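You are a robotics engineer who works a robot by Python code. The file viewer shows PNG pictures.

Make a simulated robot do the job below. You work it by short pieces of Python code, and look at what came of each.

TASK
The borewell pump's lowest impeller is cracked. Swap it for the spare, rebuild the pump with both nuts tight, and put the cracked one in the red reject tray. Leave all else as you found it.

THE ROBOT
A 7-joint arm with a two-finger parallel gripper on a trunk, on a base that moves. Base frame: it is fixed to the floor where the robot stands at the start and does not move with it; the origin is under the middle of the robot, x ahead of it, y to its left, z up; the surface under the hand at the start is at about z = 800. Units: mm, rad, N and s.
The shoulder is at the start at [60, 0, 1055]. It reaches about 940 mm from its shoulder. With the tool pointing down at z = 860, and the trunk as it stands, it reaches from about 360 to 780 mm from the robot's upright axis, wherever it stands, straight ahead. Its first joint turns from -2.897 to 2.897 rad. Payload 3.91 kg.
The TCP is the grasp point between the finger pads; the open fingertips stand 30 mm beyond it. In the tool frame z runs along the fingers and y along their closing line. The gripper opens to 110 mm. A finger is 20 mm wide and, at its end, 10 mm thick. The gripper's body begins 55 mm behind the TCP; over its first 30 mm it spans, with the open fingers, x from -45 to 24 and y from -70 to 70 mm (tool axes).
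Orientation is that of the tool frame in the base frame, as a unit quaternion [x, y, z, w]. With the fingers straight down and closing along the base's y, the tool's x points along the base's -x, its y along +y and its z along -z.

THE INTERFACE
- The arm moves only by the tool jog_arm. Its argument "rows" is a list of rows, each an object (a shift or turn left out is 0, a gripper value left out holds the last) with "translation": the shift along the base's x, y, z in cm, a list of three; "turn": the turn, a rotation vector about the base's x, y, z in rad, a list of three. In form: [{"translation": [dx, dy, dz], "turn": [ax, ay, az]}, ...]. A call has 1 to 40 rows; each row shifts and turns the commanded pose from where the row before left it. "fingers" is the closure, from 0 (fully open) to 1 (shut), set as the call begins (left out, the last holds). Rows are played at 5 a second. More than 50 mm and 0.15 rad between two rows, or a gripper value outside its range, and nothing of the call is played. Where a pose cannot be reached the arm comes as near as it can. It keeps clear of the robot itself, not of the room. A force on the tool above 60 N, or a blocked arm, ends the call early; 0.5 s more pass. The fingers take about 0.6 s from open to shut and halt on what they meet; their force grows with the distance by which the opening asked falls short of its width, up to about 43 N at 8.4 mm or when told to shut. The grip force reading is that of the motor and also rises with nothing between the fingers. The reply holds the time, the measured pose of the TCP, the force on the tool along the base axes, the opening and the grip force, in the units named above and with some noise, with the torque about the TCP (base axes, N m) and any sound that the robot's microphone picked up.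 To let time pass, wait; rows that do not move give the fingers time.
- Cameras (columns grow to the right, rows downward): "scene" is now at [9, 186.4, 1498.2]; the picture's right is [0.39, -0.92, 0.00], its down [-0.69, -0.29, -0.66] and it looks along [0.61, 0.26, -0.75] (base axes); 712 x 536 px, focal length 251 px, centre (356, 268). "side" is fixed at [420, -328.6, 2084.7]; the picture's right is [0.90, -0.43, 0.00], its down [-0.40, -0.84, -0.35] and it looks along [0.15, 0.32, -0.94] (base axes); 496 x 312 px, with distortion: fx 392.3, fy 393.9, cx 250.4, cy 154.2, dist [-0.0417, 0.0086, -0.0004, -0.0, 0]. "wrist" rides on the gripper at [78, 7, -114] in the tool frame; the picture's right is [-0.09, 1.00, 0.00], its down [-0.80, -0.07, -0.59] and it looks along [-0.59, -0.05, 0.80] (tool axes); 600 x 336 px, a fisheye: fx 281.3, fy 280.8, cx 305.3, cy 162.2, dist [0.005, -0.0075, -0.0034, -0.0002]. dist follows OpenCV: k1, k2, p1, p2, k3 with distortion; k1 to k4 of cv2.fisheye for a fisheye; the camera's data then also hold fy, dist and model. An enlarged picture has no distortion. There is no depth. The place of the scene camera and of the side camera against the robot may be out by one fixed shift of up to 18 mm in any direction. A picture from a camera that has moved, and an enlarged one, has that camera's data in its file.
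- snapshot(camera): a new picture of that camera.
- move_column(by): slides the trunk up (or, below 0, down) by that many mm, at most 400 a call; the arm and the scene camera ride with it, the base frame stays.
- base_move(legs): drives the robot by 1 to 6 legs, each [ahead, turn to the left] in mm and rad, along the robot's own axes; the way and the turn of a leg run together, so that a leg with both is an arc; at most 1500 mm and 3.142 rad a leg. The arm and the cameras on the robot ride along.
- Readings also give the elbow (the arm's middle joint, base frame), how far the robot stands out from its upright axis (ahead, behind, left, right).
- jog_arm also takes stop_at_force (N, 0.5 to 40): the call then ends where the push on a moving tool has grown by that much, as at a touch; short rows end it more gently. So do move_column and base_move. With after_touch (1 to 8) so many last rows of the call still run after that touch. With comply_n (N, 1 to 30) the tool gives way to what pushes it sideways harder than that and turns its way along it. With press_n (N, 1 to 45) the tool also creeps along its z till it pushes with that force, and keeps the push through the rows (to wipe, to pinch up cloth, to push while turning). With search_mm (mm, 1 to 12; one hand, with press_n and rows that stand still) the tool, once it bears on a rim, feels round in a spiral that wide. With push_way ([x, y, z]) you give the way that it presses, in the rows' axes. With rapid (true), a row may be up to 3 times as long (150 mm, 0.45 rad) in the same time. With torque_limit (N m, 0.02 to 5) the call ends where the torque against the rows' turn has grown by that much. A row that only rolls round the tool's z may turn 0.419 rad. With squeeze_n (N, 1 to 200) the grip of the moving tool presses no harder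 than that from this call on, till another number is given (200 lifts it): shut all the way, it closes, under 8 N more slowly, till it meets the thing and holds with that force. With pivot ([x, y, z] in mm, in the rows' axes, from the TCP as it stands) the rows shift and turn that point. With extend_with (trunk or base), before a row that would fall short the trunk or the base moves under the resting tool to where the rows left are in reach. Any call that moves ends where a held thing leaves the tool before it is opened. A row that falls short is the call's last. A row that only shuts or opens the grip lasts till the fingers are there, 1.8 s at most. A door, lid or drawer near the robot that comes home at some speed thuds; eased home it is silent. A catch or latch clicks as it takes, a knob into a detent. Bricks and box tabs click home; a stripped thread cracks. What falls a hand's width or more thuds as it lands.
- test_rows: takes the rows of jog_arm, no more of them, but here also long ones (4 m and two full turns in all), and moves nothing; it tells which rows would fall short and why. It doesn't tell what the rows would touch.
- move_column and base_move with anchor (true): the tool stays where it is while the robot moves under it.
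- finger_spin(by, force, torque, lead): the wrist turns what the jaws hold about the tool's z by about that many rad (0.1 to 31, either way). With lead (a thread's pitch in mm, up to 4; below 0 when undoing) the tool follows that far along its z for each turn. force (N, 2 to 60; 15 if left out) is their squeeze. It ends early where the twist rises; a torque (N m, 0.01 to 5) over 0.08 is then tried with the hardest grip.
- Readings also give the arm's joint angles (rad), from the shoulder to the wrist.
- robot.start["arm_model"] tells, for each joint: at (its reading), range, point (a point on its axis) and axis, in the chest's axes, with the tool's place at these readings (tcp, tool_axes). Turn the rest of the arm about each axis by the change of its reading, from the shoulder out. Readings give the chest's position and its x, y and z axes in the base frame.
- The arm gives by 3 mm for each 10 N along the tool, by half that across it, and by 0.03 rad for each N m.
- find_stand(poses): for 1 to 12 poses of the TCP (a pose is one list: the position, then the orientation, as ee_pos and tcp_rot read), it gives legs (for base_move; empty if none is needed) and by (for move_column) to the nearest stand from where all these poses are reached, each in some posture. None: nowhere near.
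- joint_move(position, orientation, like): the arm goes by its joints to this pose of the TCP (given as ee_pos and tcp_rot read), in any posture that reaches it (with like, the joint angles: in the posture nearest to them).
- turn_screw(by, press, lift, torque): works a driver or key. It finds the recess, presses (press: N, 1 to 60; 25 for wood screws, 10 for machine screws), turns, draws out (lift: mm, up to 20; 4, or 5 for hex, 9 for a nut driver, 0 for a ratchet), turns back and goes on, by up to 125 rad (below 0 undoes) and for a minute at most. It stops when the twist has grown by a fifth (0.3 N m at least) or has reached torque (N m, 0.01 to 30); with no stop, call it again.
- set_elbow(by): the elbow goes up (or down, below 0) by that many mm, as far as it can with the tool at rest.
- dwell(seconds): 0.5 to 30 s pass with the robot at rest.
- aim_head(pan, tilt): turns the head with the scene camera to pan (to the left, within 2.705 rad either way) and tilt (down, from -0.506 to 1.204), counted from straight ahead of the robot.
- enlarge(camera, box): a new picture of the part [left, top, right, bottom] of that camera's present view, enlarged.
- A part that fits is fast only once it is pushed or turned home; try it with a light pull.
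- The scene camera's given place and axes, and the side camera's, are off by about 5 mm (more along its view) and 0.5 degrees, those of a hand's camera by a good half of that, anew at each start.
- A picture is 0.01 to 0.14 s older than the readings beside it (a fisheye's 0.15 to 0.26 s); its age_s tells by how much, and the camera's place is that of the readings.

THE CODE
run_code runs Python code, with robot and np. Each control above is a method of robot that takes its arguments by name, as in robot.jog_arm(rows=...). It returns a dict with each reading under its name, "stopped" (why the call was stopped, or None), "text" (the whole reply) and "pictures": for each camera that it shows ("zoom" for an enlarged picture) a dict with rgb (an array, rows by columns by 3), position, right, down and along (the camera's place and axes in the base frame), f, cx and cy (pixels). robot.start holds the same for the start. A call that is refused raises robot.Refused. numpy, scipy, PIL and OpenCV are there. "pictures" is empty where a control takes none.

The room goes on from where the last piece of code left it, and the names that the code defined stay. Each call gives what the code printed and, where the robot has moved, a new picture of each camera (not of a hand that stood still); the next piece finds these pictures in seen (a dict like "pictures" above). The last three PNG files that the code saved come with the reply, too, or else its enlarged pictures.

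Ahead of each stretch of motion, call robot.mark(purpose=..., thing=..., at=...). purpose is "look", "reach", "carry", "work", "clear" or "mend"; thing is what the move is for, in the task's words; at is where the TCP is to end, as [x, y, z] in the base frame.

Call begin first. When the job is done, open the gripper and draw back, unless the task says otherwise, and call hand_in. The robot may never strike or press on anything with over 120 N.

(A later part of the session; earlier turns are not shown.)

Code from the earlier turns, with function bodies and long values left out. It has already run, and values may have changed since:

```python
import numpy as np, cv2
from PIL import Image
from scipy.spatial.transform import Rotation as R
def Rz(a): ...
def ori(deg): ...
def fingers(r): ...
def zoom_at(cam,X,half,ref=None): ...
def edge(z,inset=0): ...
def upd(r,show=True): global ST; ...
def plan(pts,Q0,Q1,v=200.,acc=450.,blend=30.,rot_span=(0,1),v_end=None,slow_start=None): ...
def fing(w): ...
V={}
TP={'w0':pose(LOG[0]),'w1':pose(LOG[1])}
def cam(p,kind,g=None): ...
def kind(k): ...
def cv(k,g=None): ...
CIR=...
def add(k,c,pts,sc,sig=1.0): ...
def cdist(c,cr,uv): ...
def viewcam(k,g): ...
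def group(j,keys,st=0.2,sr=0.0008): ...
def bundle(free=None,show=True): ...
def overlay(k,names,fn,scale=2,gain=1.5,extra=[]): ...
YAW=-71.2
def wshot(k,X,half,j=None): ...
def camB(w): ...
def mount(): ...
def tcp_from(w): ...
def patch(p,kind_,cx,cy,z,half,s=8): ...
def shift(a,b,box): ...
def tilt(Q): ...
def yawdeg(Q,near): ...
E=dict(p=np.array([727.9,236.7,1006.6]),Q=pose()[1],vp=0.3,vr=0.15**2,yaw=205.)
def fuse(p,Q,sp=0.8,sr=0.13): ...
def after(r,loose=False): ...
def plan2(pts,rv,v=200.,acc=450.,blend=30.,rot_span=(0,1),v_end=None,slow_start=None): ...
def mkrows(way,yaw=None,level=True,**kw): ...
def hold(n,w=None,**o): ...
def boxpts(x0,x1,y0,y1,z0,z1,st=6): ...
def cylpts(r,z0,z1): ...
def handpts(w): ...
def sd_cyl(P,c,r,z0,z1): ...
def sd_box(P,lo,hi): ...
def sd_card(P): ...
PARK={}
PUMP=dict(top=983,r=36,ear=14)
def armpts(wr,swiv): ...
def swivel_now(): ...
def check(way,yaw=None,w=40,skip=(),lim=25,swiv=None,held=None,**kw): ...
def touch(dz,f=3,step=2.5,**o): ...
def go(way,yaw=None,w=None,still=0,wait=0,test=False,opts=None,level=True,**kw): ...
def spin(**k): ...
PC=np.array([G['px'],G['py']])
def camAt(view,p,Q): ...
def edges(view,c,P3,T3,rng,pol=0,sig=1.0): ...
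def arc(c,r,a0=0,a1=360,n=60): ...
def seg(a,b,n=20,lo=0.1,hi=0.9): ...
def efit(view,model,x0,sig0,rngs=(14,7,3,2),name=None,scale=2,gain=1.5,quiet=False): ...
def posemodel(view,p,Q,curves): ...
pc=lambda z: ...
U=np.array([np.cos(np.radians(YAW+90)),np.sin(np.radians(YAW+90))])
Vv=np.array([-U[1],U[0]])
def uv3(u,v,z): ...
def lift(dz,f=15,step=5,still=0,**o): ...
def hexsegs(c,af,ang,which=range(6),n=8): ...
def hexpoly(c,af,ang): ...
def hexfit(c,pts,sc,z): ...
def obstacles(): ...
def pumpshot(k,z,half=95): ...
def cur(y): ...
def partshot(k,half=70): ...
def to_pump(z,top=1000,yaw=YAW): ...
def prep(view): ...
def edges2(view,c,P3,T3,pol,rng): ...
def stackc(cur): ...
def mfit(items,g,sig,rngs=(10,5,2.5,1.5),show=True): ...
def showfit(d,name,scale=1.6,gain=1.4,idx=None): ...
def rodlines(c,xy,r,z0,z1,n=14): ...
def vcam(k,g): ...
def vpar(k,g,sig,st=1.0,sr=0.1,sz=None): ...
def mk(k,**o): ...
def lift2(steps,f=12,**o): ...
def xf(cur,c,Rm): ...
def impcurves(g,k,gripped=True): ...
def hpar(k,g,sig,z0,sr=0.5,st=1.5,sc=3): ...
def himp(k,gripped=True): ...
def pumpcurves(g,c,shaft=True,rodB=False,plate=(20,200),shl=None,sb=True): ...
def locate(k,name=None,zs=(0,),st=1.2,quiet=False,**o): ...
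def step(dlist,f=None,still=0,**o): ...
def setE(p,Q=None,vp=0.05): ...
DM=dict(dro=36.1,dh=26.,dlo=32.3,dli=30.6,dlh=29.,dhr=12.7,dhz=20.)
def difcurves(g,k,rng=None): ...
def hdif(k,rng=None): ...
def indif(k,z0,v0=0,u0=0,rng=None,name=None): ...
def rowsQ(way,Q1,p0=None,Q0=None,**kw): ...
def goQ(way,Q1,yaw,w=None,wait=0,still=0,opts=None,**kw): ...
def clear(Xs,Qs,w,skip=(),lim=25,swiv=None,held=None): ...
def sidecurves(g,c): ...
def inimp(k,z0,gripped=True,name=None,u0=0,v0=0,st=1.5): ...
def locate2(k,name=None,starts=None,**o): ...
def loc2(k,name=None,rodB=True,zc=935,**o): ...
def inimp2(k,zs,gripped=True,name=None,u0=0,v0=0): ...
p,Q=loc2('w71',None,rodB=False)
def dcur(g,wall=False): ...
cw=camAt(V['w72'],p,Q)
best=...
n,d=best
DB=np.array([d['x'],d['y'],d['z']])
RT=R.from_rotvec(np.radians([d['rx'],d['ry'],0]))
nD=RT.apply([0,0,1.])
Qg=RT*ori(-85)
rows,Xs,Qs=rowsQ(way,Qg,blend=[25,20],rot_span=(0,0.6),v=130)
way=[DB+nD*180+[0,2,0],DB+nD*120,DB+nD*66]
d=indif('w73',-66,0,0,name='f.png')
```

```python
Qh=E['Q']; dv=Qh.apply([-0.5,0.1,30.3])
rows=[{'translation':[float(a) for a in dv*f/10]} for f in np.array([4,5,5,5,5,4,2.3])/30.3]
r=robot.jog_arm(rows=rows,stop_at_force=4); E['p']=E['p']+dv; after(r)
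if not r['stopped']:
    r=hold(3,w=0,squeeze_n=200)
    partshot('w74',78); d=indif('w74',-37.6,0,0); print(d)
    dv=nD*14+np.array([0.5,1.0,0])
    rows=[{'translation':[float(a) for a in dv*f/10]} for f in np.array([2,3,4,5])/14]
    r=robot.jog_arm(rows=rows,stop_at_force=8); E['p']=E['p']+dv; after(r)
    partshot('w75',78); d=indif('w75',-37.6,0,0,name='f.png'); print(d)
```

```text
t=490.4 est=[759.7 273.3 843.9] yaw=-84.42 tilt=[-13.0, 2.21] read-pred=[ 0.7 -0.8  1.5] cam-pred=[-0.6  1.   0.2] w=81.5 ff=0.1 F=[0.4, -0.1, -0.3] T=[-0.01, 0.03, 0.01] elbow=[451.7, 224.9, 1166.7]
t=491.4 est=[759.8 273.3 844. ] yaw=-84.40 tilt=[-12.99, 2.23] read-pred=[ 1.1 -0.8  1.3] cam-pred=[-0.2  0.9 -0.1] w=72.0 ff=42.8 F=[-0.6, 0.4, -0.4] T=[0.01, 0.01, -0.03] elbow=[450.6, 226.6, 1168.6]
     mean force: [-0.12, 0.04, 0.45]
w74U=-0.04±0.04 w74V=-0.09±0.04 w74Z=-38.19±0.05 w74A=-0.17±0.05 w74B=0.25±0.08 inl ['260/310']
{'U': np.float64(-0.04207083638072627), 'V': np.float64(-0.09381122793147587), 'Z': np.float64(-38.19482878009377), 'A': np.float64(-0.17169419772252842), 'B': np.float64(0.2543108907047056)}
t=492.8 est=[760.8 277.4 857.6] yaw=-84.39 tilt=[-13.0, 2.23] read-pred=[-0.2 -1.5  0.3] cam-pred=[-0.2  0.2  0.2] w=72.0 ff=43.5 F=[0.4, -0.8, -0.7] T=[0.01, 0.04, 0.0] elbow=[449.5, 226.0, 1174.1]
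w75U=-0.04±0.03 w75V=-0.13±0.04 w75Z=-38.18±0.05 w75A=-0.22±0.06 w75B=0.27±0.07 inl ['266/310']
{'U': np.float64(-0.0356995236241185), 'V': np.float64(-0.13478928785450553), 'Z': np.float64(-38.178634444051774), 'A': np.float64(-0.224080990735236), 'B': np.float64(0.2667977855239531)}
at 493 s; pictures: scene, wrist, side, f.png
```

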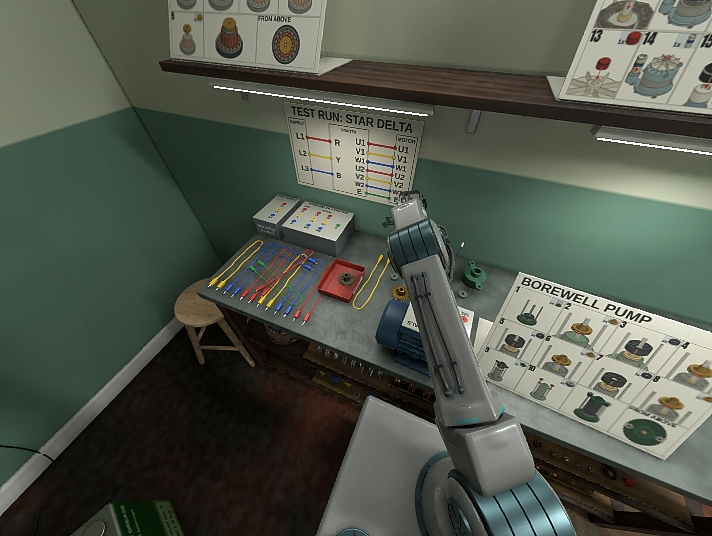

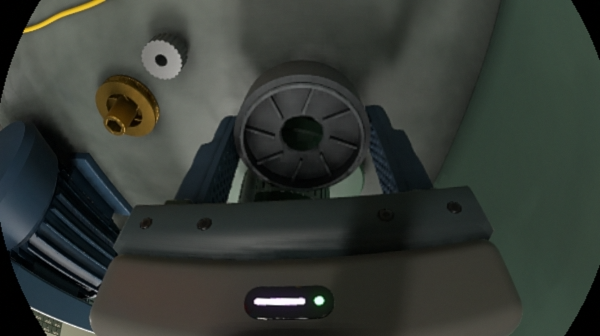

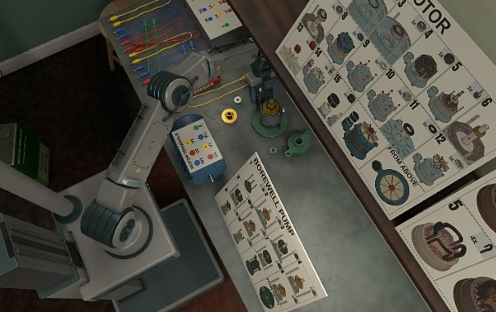

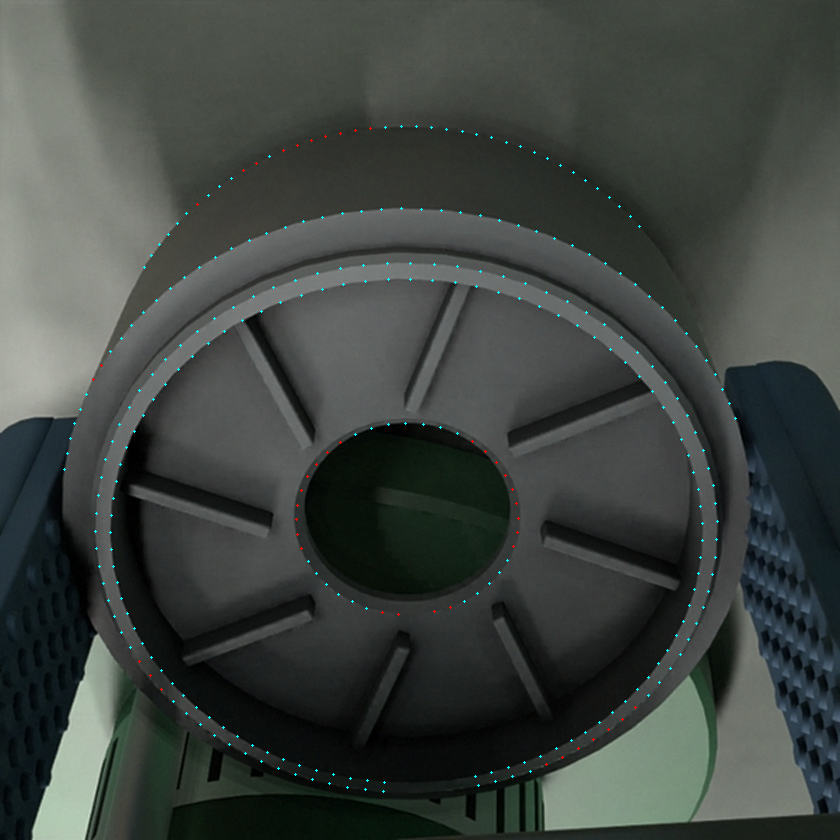

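```python
Y3=-92.
way=[uv3(54,88,905),uv3(62,68,1010),uv3(55,0,1012),uv3(-0.1,-0.1,1012),uv3(-0.1,-0.1,984)]
kw=dict(blend=[30,35,30,10],rot_span=(0.08,0.5),v=130,acc=300,v_end=(35,60))
rows,Xs,Qs=rowsQ(way,ori(Y3),**kw); print(len(rows)); clear(Xs,Qs,72,lim=35,swiv=np.radians(20),held=(36,8.2,29)); print(robot.test_rows(rows=rows)['text'])
```

```text
15
swivel 20 held-rodA 7 at [761, 277, 858]; finger-rodA 10 at [788, 243, 1010]; held-rodB 13 at [751, 188, 1012]; held-stack 13 at [761, 277, 858]; held-plate 13 at [761, 277, 858]; body-rodA 16 at [761, 277, 858]; held-shaft 18 at [784, 202, 1012]; finger-plate 22 at [761, 277, 858]; body-wall 26 at [791, 219, 1012]; finger-shaft 26 at [784, 202, 1012]; body-stack 27 at [761, 277, 858]; held-hub3 31 at [745, 186, 984]; finger-wall 34 at [791, 219, 1012]
every row is in reach
at 493 s; pictures: scene, wrist, side
```

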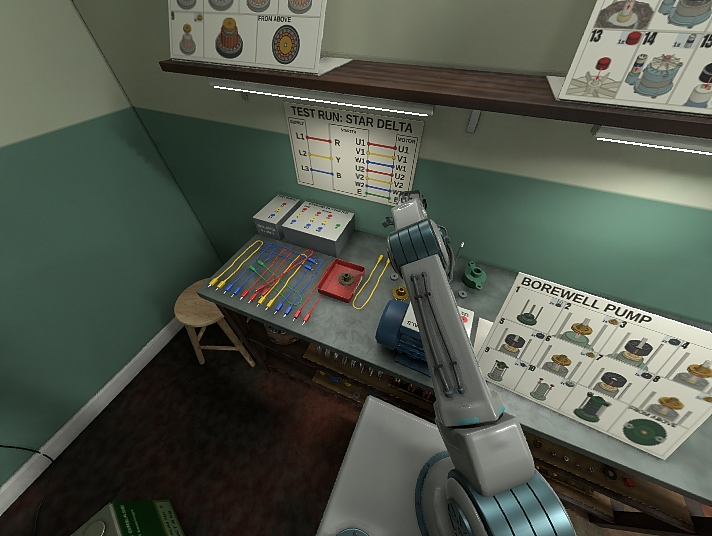

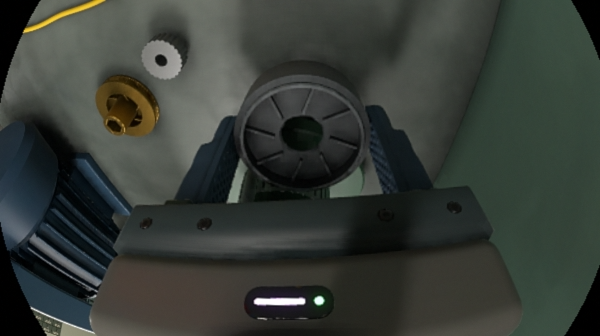

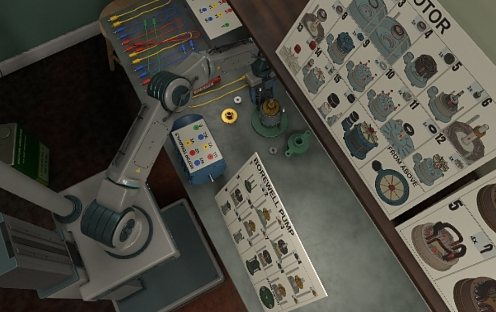

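```python
way=[uv3(54,88,905),uv3(60,68,1014),uv3(52,0,1015),uv3(-0.1,-0.1,1014),uv3(-0.1,-0.1,984)]
robot.mark(purpose='carry',thing='top diffuser',at=[float(a) for a in uv3(-0.1,-0.1,940.7)])
r=goQ(way,ori(Y3),Y3,still=3,**kw)
if not r['stopped']:
    p,Q=loc2('w76','f.png',rodB=False)
    partshot('w76p',78); d=indif('w76p',-38.2,0,0,name='f2.png'); print(d)
```

```text
t=496.6 est=[744.6 185.9 984.2] yaw=-91.98 tilt=[-0.04, -0.01] read-pred=[-0.2  0.7  1.6] cam-pred=[-0.3  1.1 -0. ] w=72.0 ff=42.9 F=[-0.4, -0.4, 0.1] T=[-0.01, 0.01, 0.01] elbow=[410.2, 158.7, 1298.1]
     mean force: [0.04, -0.33, -0.46]
w76 hand: u=-0.23 v=-0.37 z=985.06 tilt [-0.32, -0.21] yaw -91.98 inl 161 / 174
w76pU=-0.03±0.03 w76pV=-0.11±0.04 w76pZ=-38.32±0.04 w76pA=-0.14±0.05 w76pB=0.22±0.07 inl ['285/310']
{'U': np.float64(-0.02670955129915338), 'V': np.float64(-0.10875401352411969), 'Z': np.float64(-38.32203230559314), 'A': np.float64(-0.13665031293176494), 'B': np.float64(0.21949724334800524)}
at 497 s; pictures: scene, wrist, side, f.png, f2.png
```

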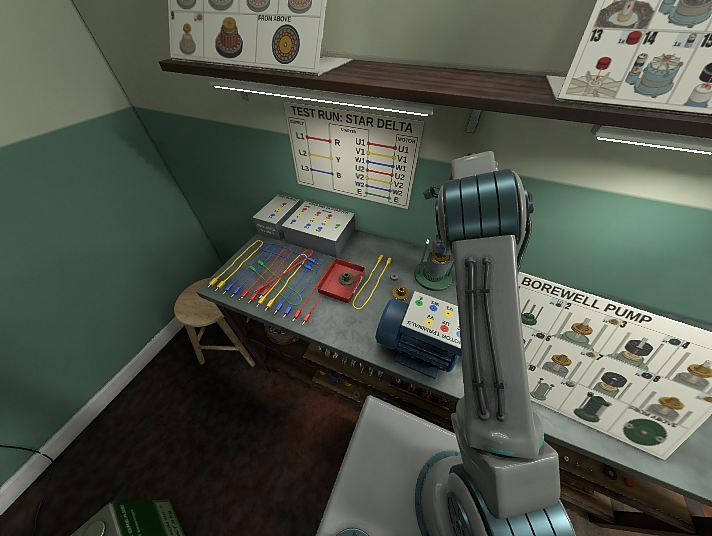

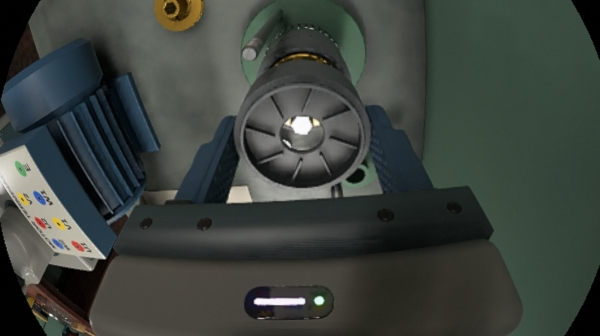

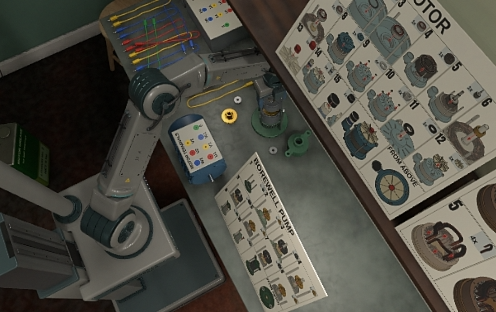

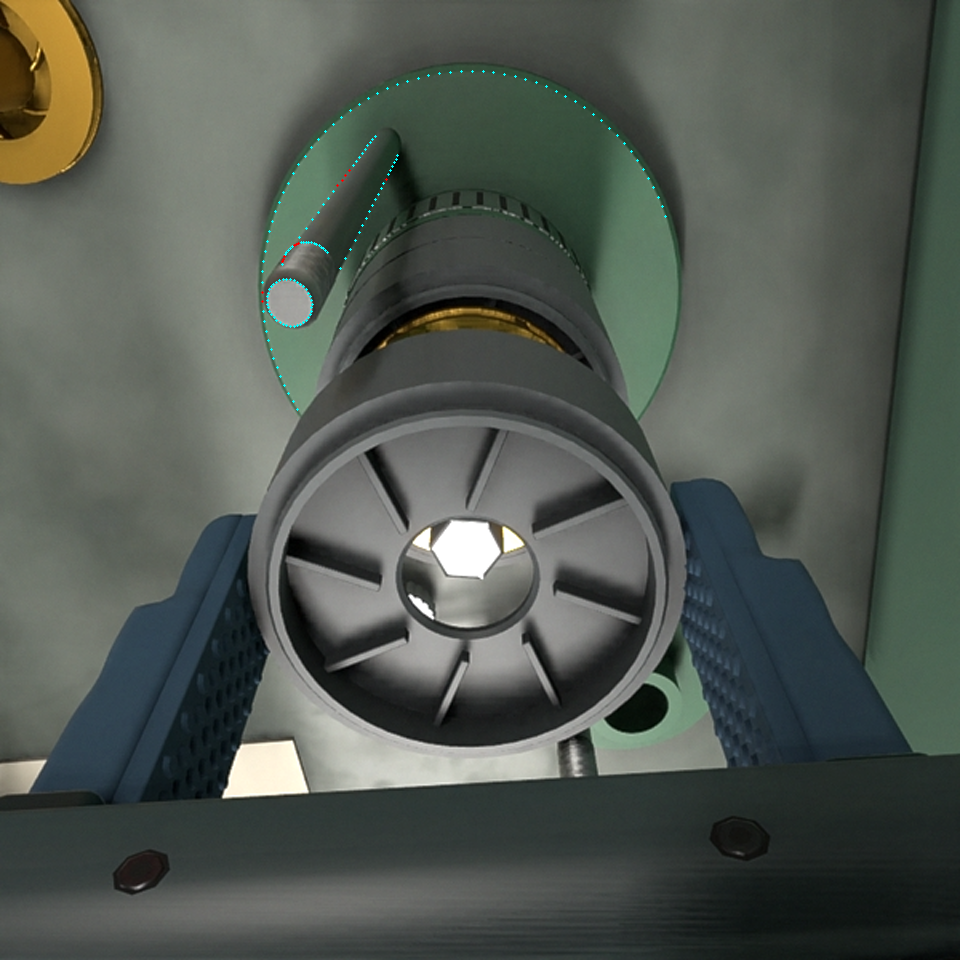

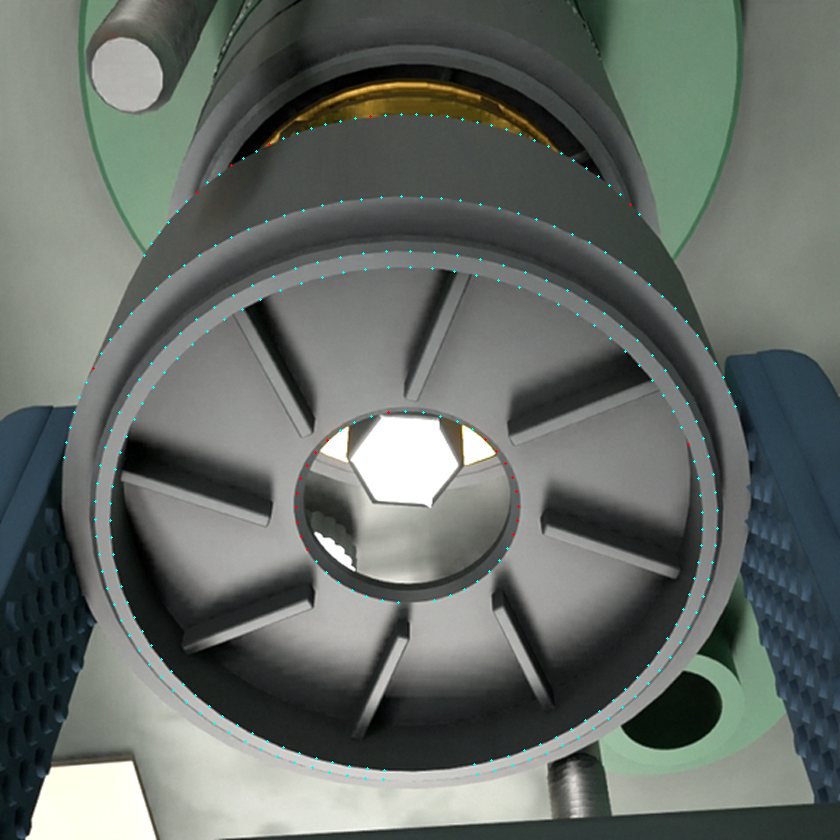

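```python
setE(p,vp=0.05)
r=step([(0.15,0.2,-4)]+[(0,0,-5)]*6+[(0,0,-3.5),(0,0,-2.5),(0,0,-1.8),(0,0,-1.3),(0,0,-1.2),(0,0,-0.9)],f=3.5,still=2)
pumpshot('w77',910,110); p,Q=locate2('w77',shaft=False,sb=False)
partshot('w77p',78); d=indif('w77p',-38.3,0,0,name='f2.png'); print(d,'bottom',p[2]+d['Z'])
```

```text
t=500.1 est=[745.2 185.8 940.2] yaw=-91.97 tilt=[0.16, -0.19] read-pred=[ 0.6 -0.3  0. ] cam-pred=[0.4 0.7 0.6] w=72.0 ff=42.9 F=[-0.2, -0.4, 1.1] T=[0.04, 0.04, -0.02] elbow=[422.5, 161.8, 1288.1]
     mean force: [1.65, -0.15, 3.27] | stopped in row 15: the force on the tool changed by as much as was asked; the commanded pose now lies on the row's line, as far along as the tool got
w77 hand: u=0.18 v=-0.30 z=941.40 tilt [-0.03, -0.35] yaw -91.93 inl 144 / 174
w77pU=0.01±0.04 w77pV=0.02±0.07 w77pZ=-38.17±0.06 w77pA=0.01±0.08 w77pB=0.20±0.08 inl ['234/310']
{'U': np.float64(0.005005308849002188), 'V': np.float64(0.024659597906770612), 'Z': np.float64(-38.16960165574278), 'A': np.float64(0.013863014644486851), 'B': np.float64(0.20180438790343777)} bottom 903.2353472495173
at 500 s; pictures: scene, wrist, side, f2.png
```

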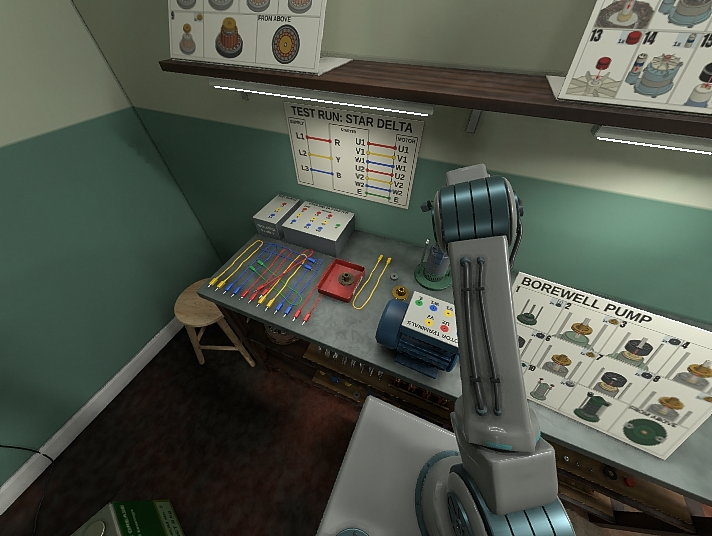

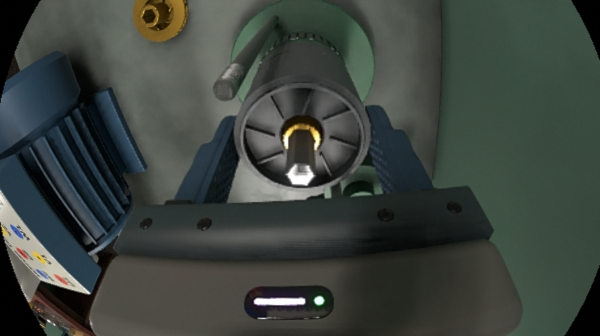

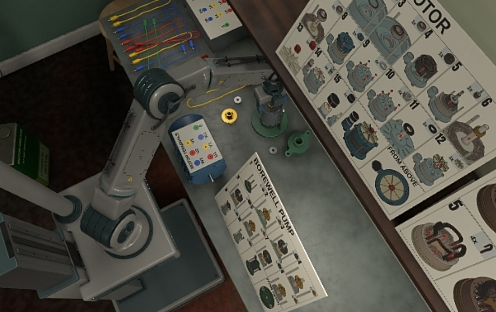

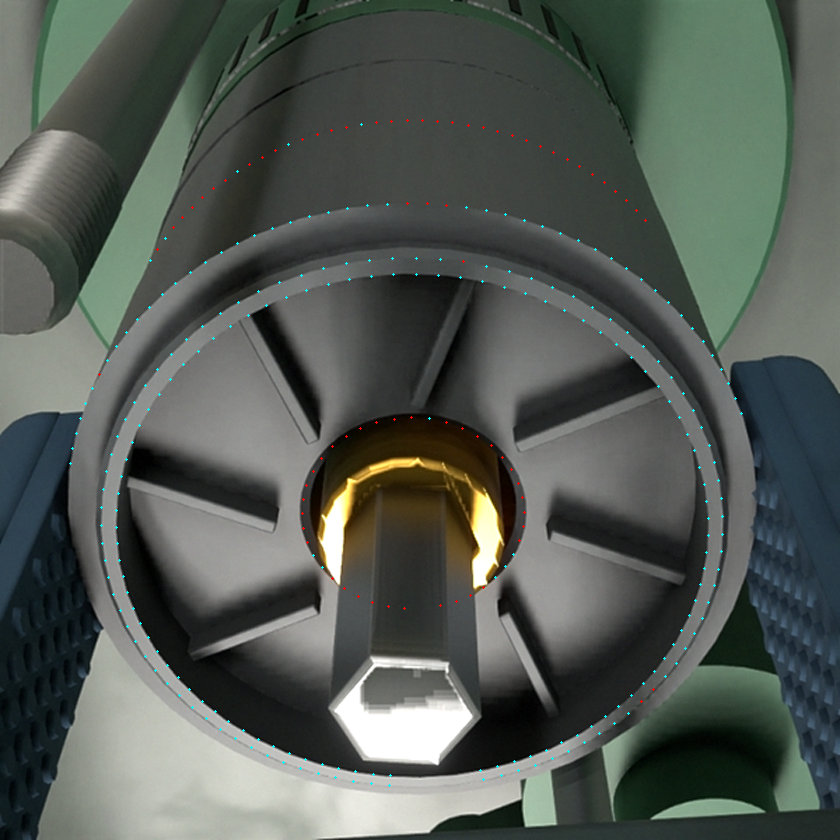

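```python
setE(p,vp=0.05); PUMP['top']=932; PARK.pop('hub3',None)
robot.mark(purpose='clear',thing='top diffuser',at=[float(a) for a in uv3(0,0,998)])
r=go([uv3(0.1,-0.2,970),uv3(0,0,998)],YAW,w=81,wait=3,v=110,slow_start=(22,60),rot_span=(0.4,1),still=1)
if not r['stopped']:
    pumpshot('w78',915); p,Q=locate2('w78',shaft=False,sb=False); d=indif('w78',902.5-p[2],0,0,name='f2.png'); print(d,'bottom',p[2]+d['Z'])
    if abs(p[2]+d['Z']-902.4)<1.0:
        I4=np.array([621.0,266.7])
        robot.mark(purpose='reach',thing='top impeller',at=[I4[0],I4[1],839])
        way=[uv3(-62,12,1006),(I4[0],I4[1],970),(I4[0],I4[1],866)]
        kw=dict(blend=[50,55],v=200)
        check(way,YAW,70,lim=25,**kw)
        r=go(way,YAW,w=32,still=2,**kw)
        partshot('w79'); d=inimp2('w79',[-66,-68],False,'f.png',v0=-1.3)
```

```text
t=502.6 est=[744.9 185.9 997.8] yaw=-71.13 tilt=[0.02, -0.08] read-pred=[ 1.   0.2 -0.9] cam-pred=[ 1.2  0.7 -1.2] w=80.9 ff=0.1 F=[0.1, -0.4, -0.8] T=[0.02, 0.0, 0.01] elbow=[413.8, 143.4, 1310.8]
w78 hand: u=0.16 v=-0.23 z=996.69 tilt [0.03, -0.37] yaw -71.15 inl 148 / 174
w78U=-0.11±0.08 w78V=-0.07±0.13 w78Z=-94.33±0.14 w78A=0.17±0.18 w78B=0.31±0.18 inl ['229/310']
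{'U': np.float64(-0.11409771847254689), 'V': np.float64(-0.06626516374057109), 'Z': np.float64(-94.331737499829), 'A': np.float64(0.17481967405195778), 'B': np.float64(0.30762634696628927)} bottom 902.360860374081
swivel 17 finger-shaft 15 at [712, 183, 1001]; finger-rodA 17 at [683, 191, 1000]; finger-nutA 21 at [621, 267, 866]; body-motor 21 at [621, 267, 899]
t=505.1 est=[621.  266.6 865.6] yaw=-71.15 tilt=[0.03, -0.06] read-pred=[ 0.4 -1.3 -1.4] cam-pred=[-0.8  0.7 -1.4] w=31.6 ff=0.0 F=[-0.5, 0.9, 0.3] T=[-0.01, -0.02, -0.01] elbow=[369.1, 195.7, 1309.0]
     mean force: [0.01, -0.25, -0.28]
w79 {'U': -0.58, 'V': -1.34, 'Z': -66.48, 'A': 0.12, 'B': 0.02, 'C': 0.37} inl 106
at 505 s; pictures: scene, wrist, side, f2.png, f.png
```

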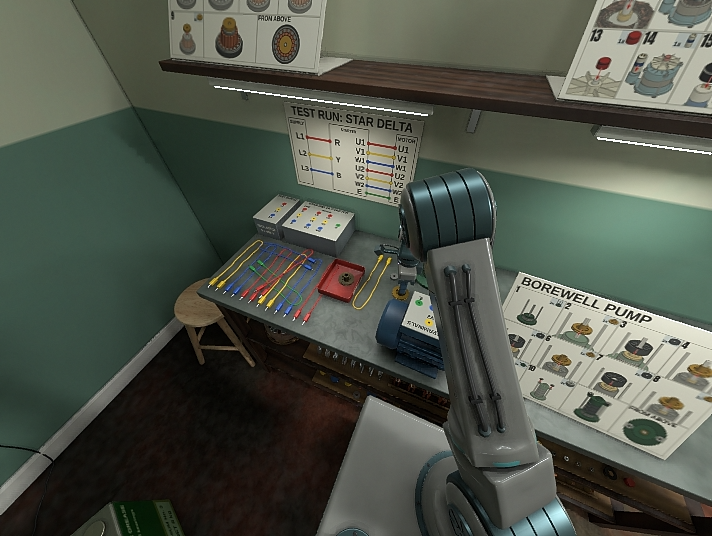

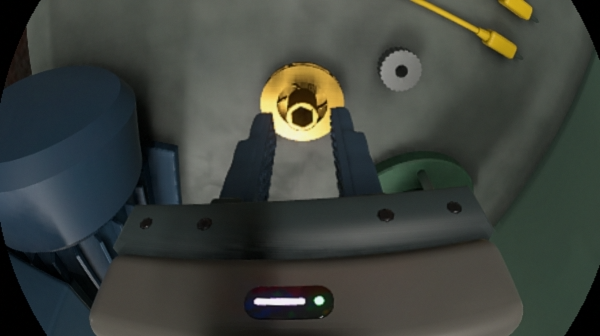

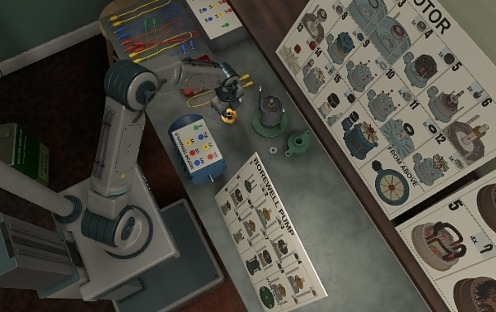

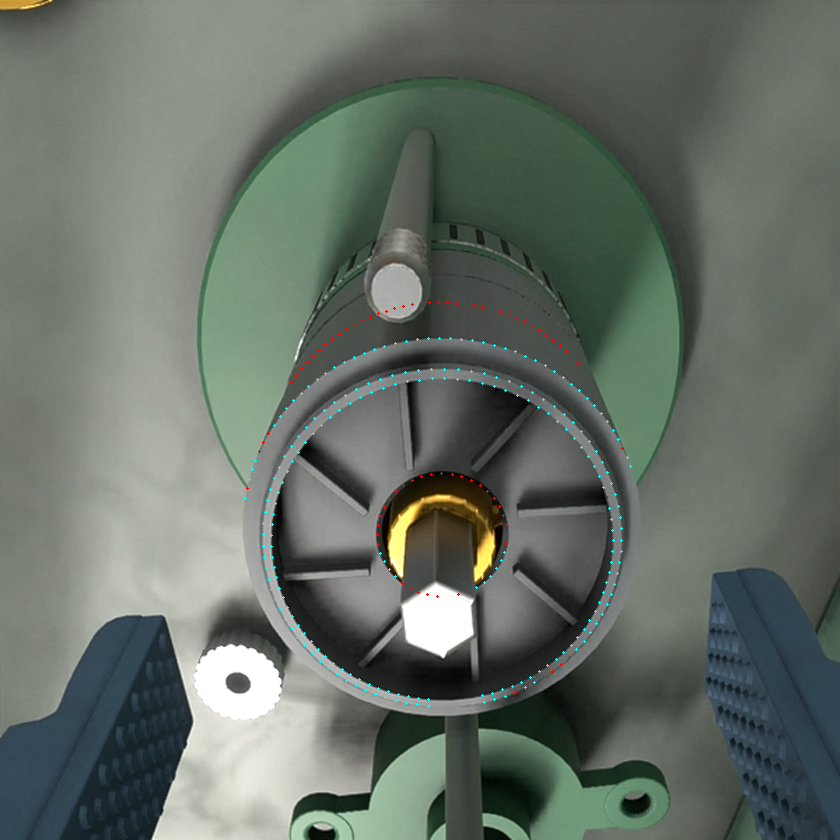

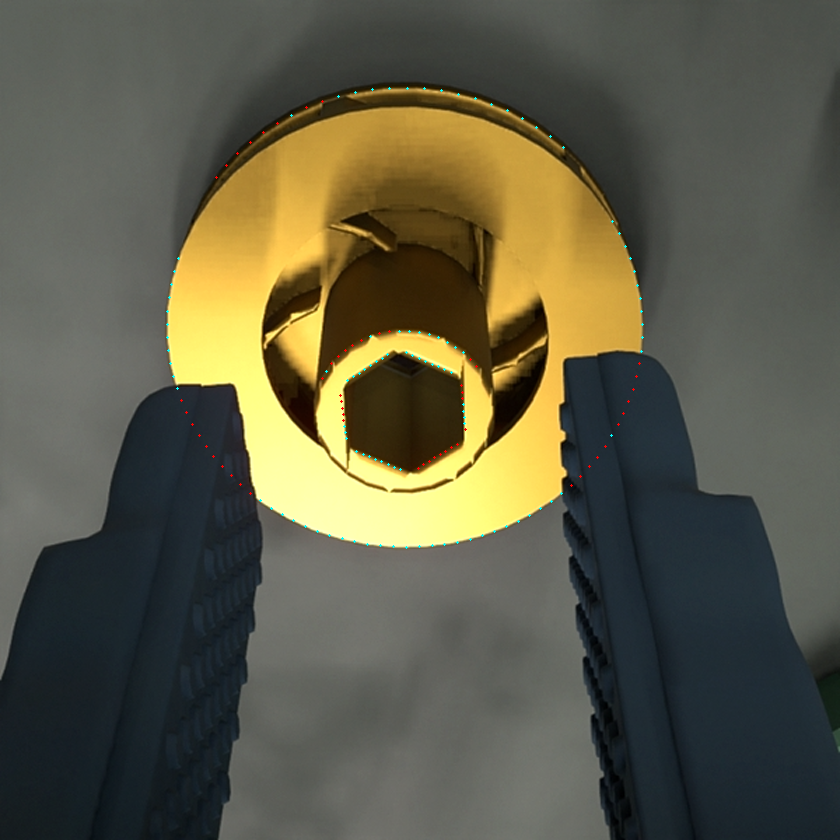

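```python
d3=np.r_[-0.6*U-0.2*Vv,0]
r=go([E['p']+d3+[0,0,-12],E['p']+d3+[0,0,-24.8]],YAW,v=80,blend=6)
if not r['stopped']:
    r=hold(3,w=0)
    partshot('w80'); d=inimp2('w80',[-42,-44],True,v0=-1.0)
    PARK.pop('I4',None); PARK.pop('I4h',None)
    p=E['p']; vt=-0.6-d['V']
    robot.mark(purpose='carry',thing='top impeller',at=[float(a) for a in uv3(-0.1,vt,928.4-d['Z'])])
    way=[(p[0],p[1],965),uv3(-72,vt+4,1014),uv3(-0.1,vt,1014),uv3(-0.1,vt,1007)]
    kw=dict(blend=[60,35,6],v=150,acc=320,slow_start=(8,25),v_end=(20,50))
    check(way,YAW,19,lim=22,held=(28,11.6,8),**kw)
    if abs(d['Z']+42)<2 and r['finger_force']>35:
        r=go(way,YAW,still=3,**kw)
        p,Q=loc2('w81','f.png')
        partshot('w81p'); d=inimp2('w81p',[-42,-45,-48],True,v0=d['V'])
```

```text
t=506.2 est=[620.2 266.3 840.9] yaw=-71.27 tilt=[0.02, -0.05] read-pred=[-0.3  0.2  0.3] cam-pred=[-1.5  0.3  0.5] w=31.6 ff=0.2 F=[-1.0, -0.3, -0.5] T=[0.01, 0.0, 0.02] elbow=[380.5, 201.4, 1299.5]
t=507.1 est=[620.3 266.4 840.9] yaw=-71.32 tilt=[0.03, -0.09] read-pred=[ 0.4 -0.4  0.2] cam-pred=[ 0.3  0.9 -0.5] w=18.8 ff=42.7 F=[0.2, 0.3, 0.9] T=[-0.03, -0.03, 0.0] elbow=[380.5, 201.4, 1299.5]
     mean force: [0.18, 0.12, 0.48]
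w80 {'U': -0.13, 'V': -1.55, 'Z': -42.62, 'A': 0.08, 'B': 0.05, 'C': 0.68} inl 109
swivel 14 held-shaft 16 at [720, 180, 1014]; held-rodA 20 at [742, 186, 1013]; body-motor 21 at [620, 266, 841]; finger-shaft 21 at [744, 187, 1007]; held-rodB 21 at [744, 187, 1007]
t=510.8 est=[ 744.2  187.  1007. ] yaw=-71.16 tilt=[-0.0, 0.01] read-pred=[0.5 1.3 0.2] cam-pred=[-1.1  1.2 -0.2] w=18.8 ff=43.0 F=[0.8, -0.1, -2.0] T=[0.0, 0.01, -0.02] elbow=[412.0, 142.4, 1309.5]
     mean force: [-0.02, 0.06, -0.8]
w81 hand: u=0.32 v=1.94 z=1007.10 tilt [-0.14, -0.14] yaw -71.15 inl 170 / 198
w81p {'U': -0.1, 'V': -1.59, 'Z': -42.59, 'A': 0.01, 'B': -0.07, 'C': 0.82} inl 103
at 511 s; pictures: scene, wrist, side, f.png
```

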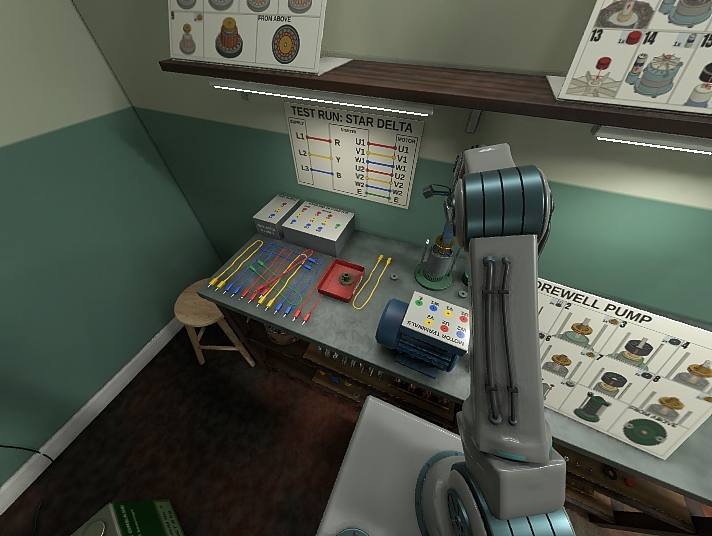

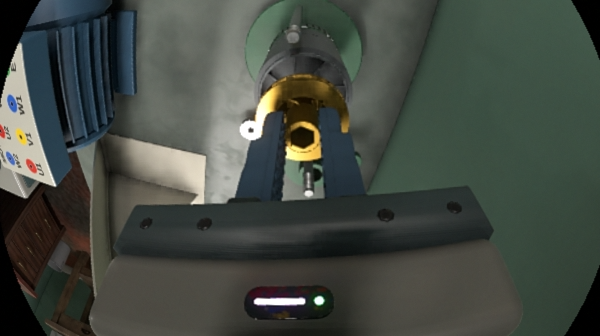

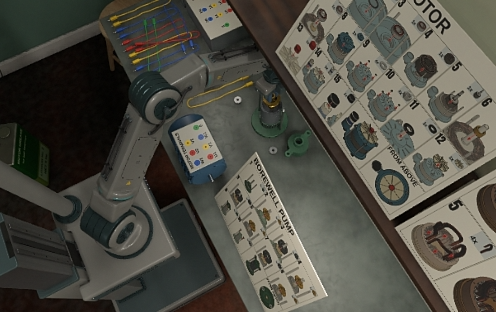

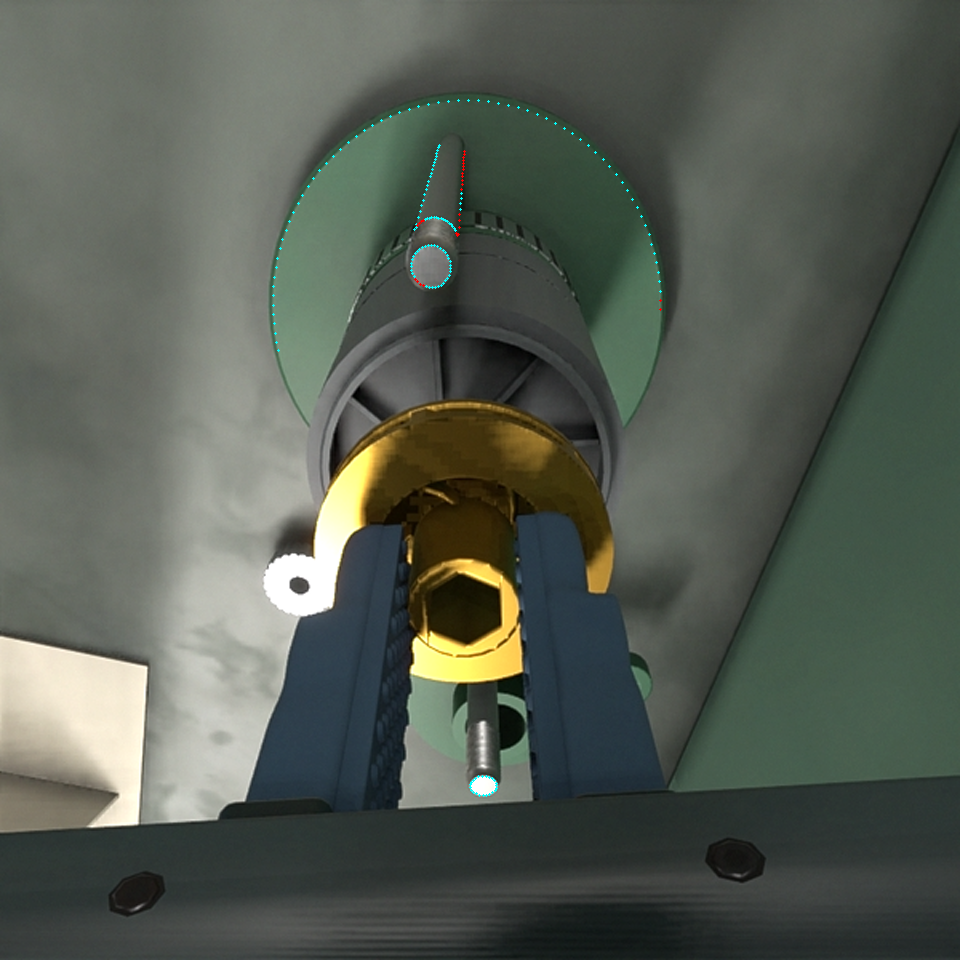

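```python
setE(p,vp=0.05)
r=step([(-0.25,-0.9,-2.5),(0,0,-2.5),(0,0,-2),(0,0,-2),(0,0,-2.5),(0,0,-3.5)]+[(0,0,-4.5)]*3+[(0,0,-3),(0,0,-2),(0,0,-1.4),(0,0,-1.0),(0,0,-0.8)],f=5,still=2)
pumpshot('w82',930,110); p,Q=locate2('w82',shaft=False,sb=False)
partshot('w82p'); d=inimp2('w82p',[-40,-42,-44],True,'f.png',v0=-1.5); print('bottom',p[2]+d['Z'])
```

```text
t=514.2 est=[744.3 186.8 970.5] yaw=-71.13 tilt=[0.04, -0.04] read-pred=[-0.2 -0.7  1. ] cam-pred=[-0.8 -0.1 -0.3] w=18.8 ff=43.0 F=[1.1, 2.5, 0.7] T=[0.06, -0.03, -0.02] elbow=[417.4, 149.1, 1298.9]
     mean force: [1.3, 2.82, 0.49]
w82 hand: u=-0.53 v=0.66 z=970.79 tilt [0.1, -0.24] yaw -71.11 inl 152 / 174
w82p {'U': -0.09, 'V': -1.5, 'Z': -42.46, 'A': -0.02, 'B': 0.33, 'C': -1.59} inl 96
bottom 928.3344586637496
at 514 s; pictures: scene, wrist, side, f.png
```

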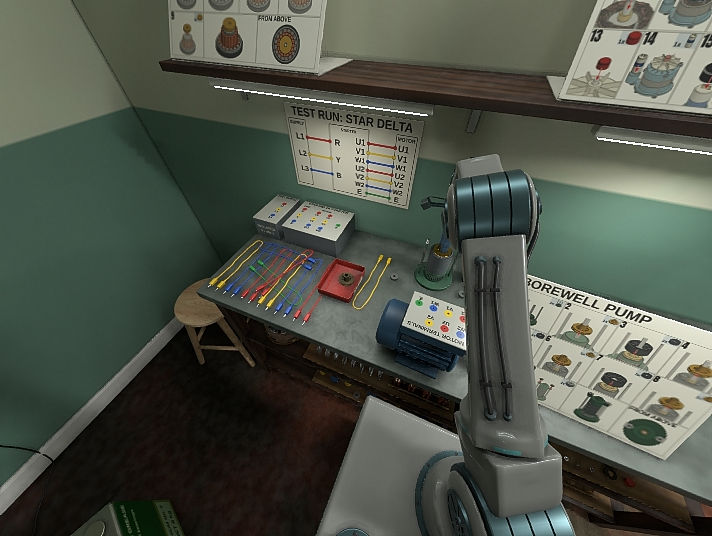

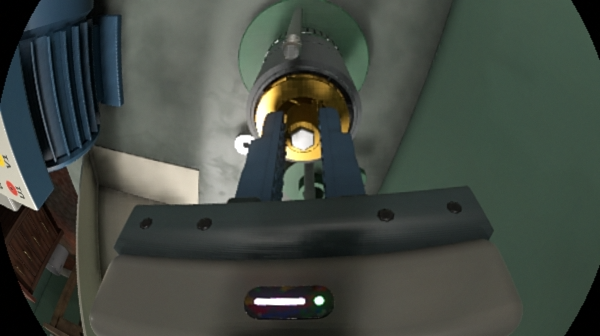

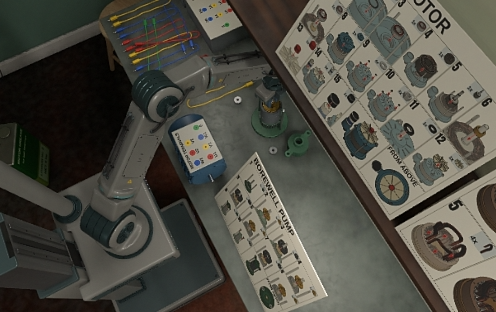

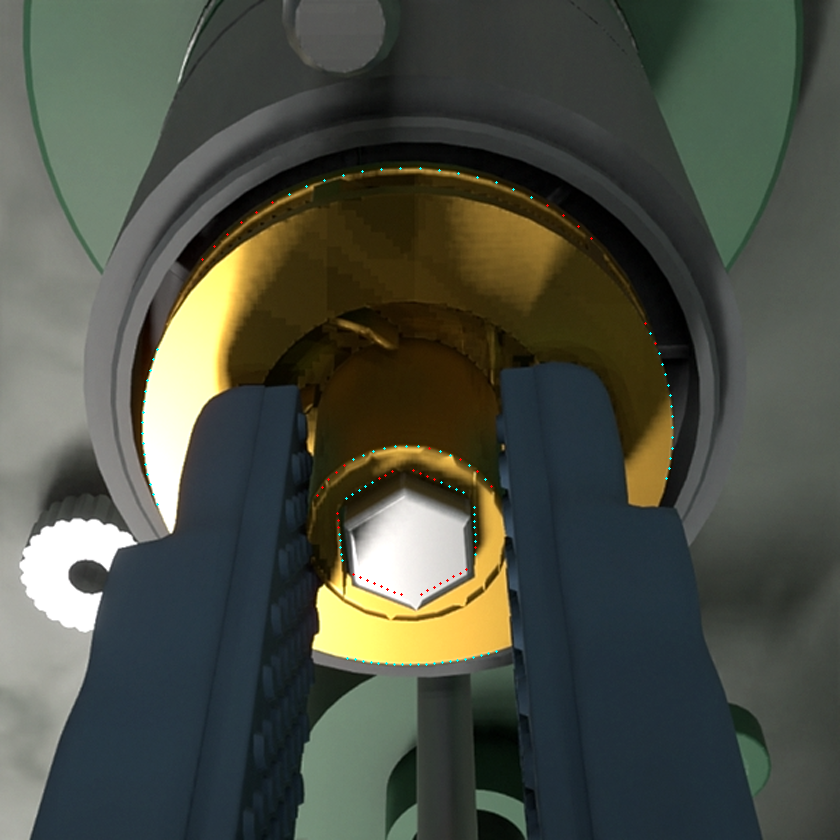

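```python
setE(p,vp=0.05); PUMP['top']=937
HD=np.array([789.2,55.0]); print((HD-PC)@U,(HD-PC)@Vv)
Ek=E['p'].copy(); E['p']=uv3(-0.3,0.6,1000)
way=[uv3(0,-70,1016),(HD[0],HD[1],975),(HD[0],HD[1],885)]
kw=dict(blend=[40,45],v=180,rot_span=(0.15,0.85))
check(way,20,82,lim=40,**kw); E['p']=Ek
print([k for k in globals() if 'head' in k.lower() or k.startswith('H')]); print(list(CIR.keys()))
```

```text
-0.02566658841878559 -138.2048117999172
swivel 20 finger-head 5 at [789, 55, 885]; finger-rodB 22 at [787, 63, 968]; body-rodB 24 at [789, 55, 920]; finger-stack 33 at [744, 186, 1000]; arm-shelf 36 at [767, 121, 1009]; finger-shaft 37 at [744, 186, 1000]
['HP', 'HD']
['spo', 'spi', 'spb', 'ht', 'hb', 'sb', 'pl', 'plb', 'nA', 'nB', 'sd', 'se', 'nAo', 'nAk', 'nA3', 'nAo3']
at 514 s; pictures: none, as the robot has not moved
```

```python
robot.mark(purpose='clear',thing='top impeller',at=[float(a) for a in uv3(-0.3,0.6,1000)])
r=go([uv3(-0.3,0.6,1000)],YAW,w=82,wait=3,v=110,slow_start=(8,60))
if not r['stopped']:
    robot.mark(purpose='reach',thing='pump head',at=[HD[0],HD[1],843])
    r=go(way,20,still=2,**kw)
    wshot('w83',[HD[0],HD[1],835],115); TP['w83']=(E['p'].copy(),E['Q'])
    Image.fromarray(np.clip(np.asarray(V['w83']['rgb'])*1.5,0,255).astype(np.uint8)).resize((1000,int(1000*V['w83']['rgb'].shape[0]/V['w83']['rgb'].shape[1])),Image.BICUBIC).save('a.png')
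    print(r['joint angles'])
```

```text
t=516.5 est=[ 744.3  185.8 1000. ] yaw=-71.16 tilt=[0.06, -0.04] read-pred=[ 0.8 -2.3 -0.2] cam-pred=[ 0.3 -2.6 -0.2] w=82.0 ff=0.1 F=[0.1, -0.2, 0.1] T=[-0.03, 0.01, 0.0] elbow=[410.9, 145.0, 1310.1]
t=520.0 est=[789.3  55.  885. ] yaw=19.95 tilt=[-0.03, -0.03] read-pred=[1.1 0.  0.6] cam-pred=[-0.5 -0.3 -0.7] w=82.0 ff=0.1 F=[0.1, 0.2, 0.8] T=[0.03, -0.01, 0.0] elbow=[481.1, 44.7, 1261.8]
     mean force: [-0.2, 0.11, 0.01]
[-0.082, 0.902, -0.089, 1.283, 0.086, 0.958, -0.319]
at 520 s; pictures: scene, wrist, side, a.png
```

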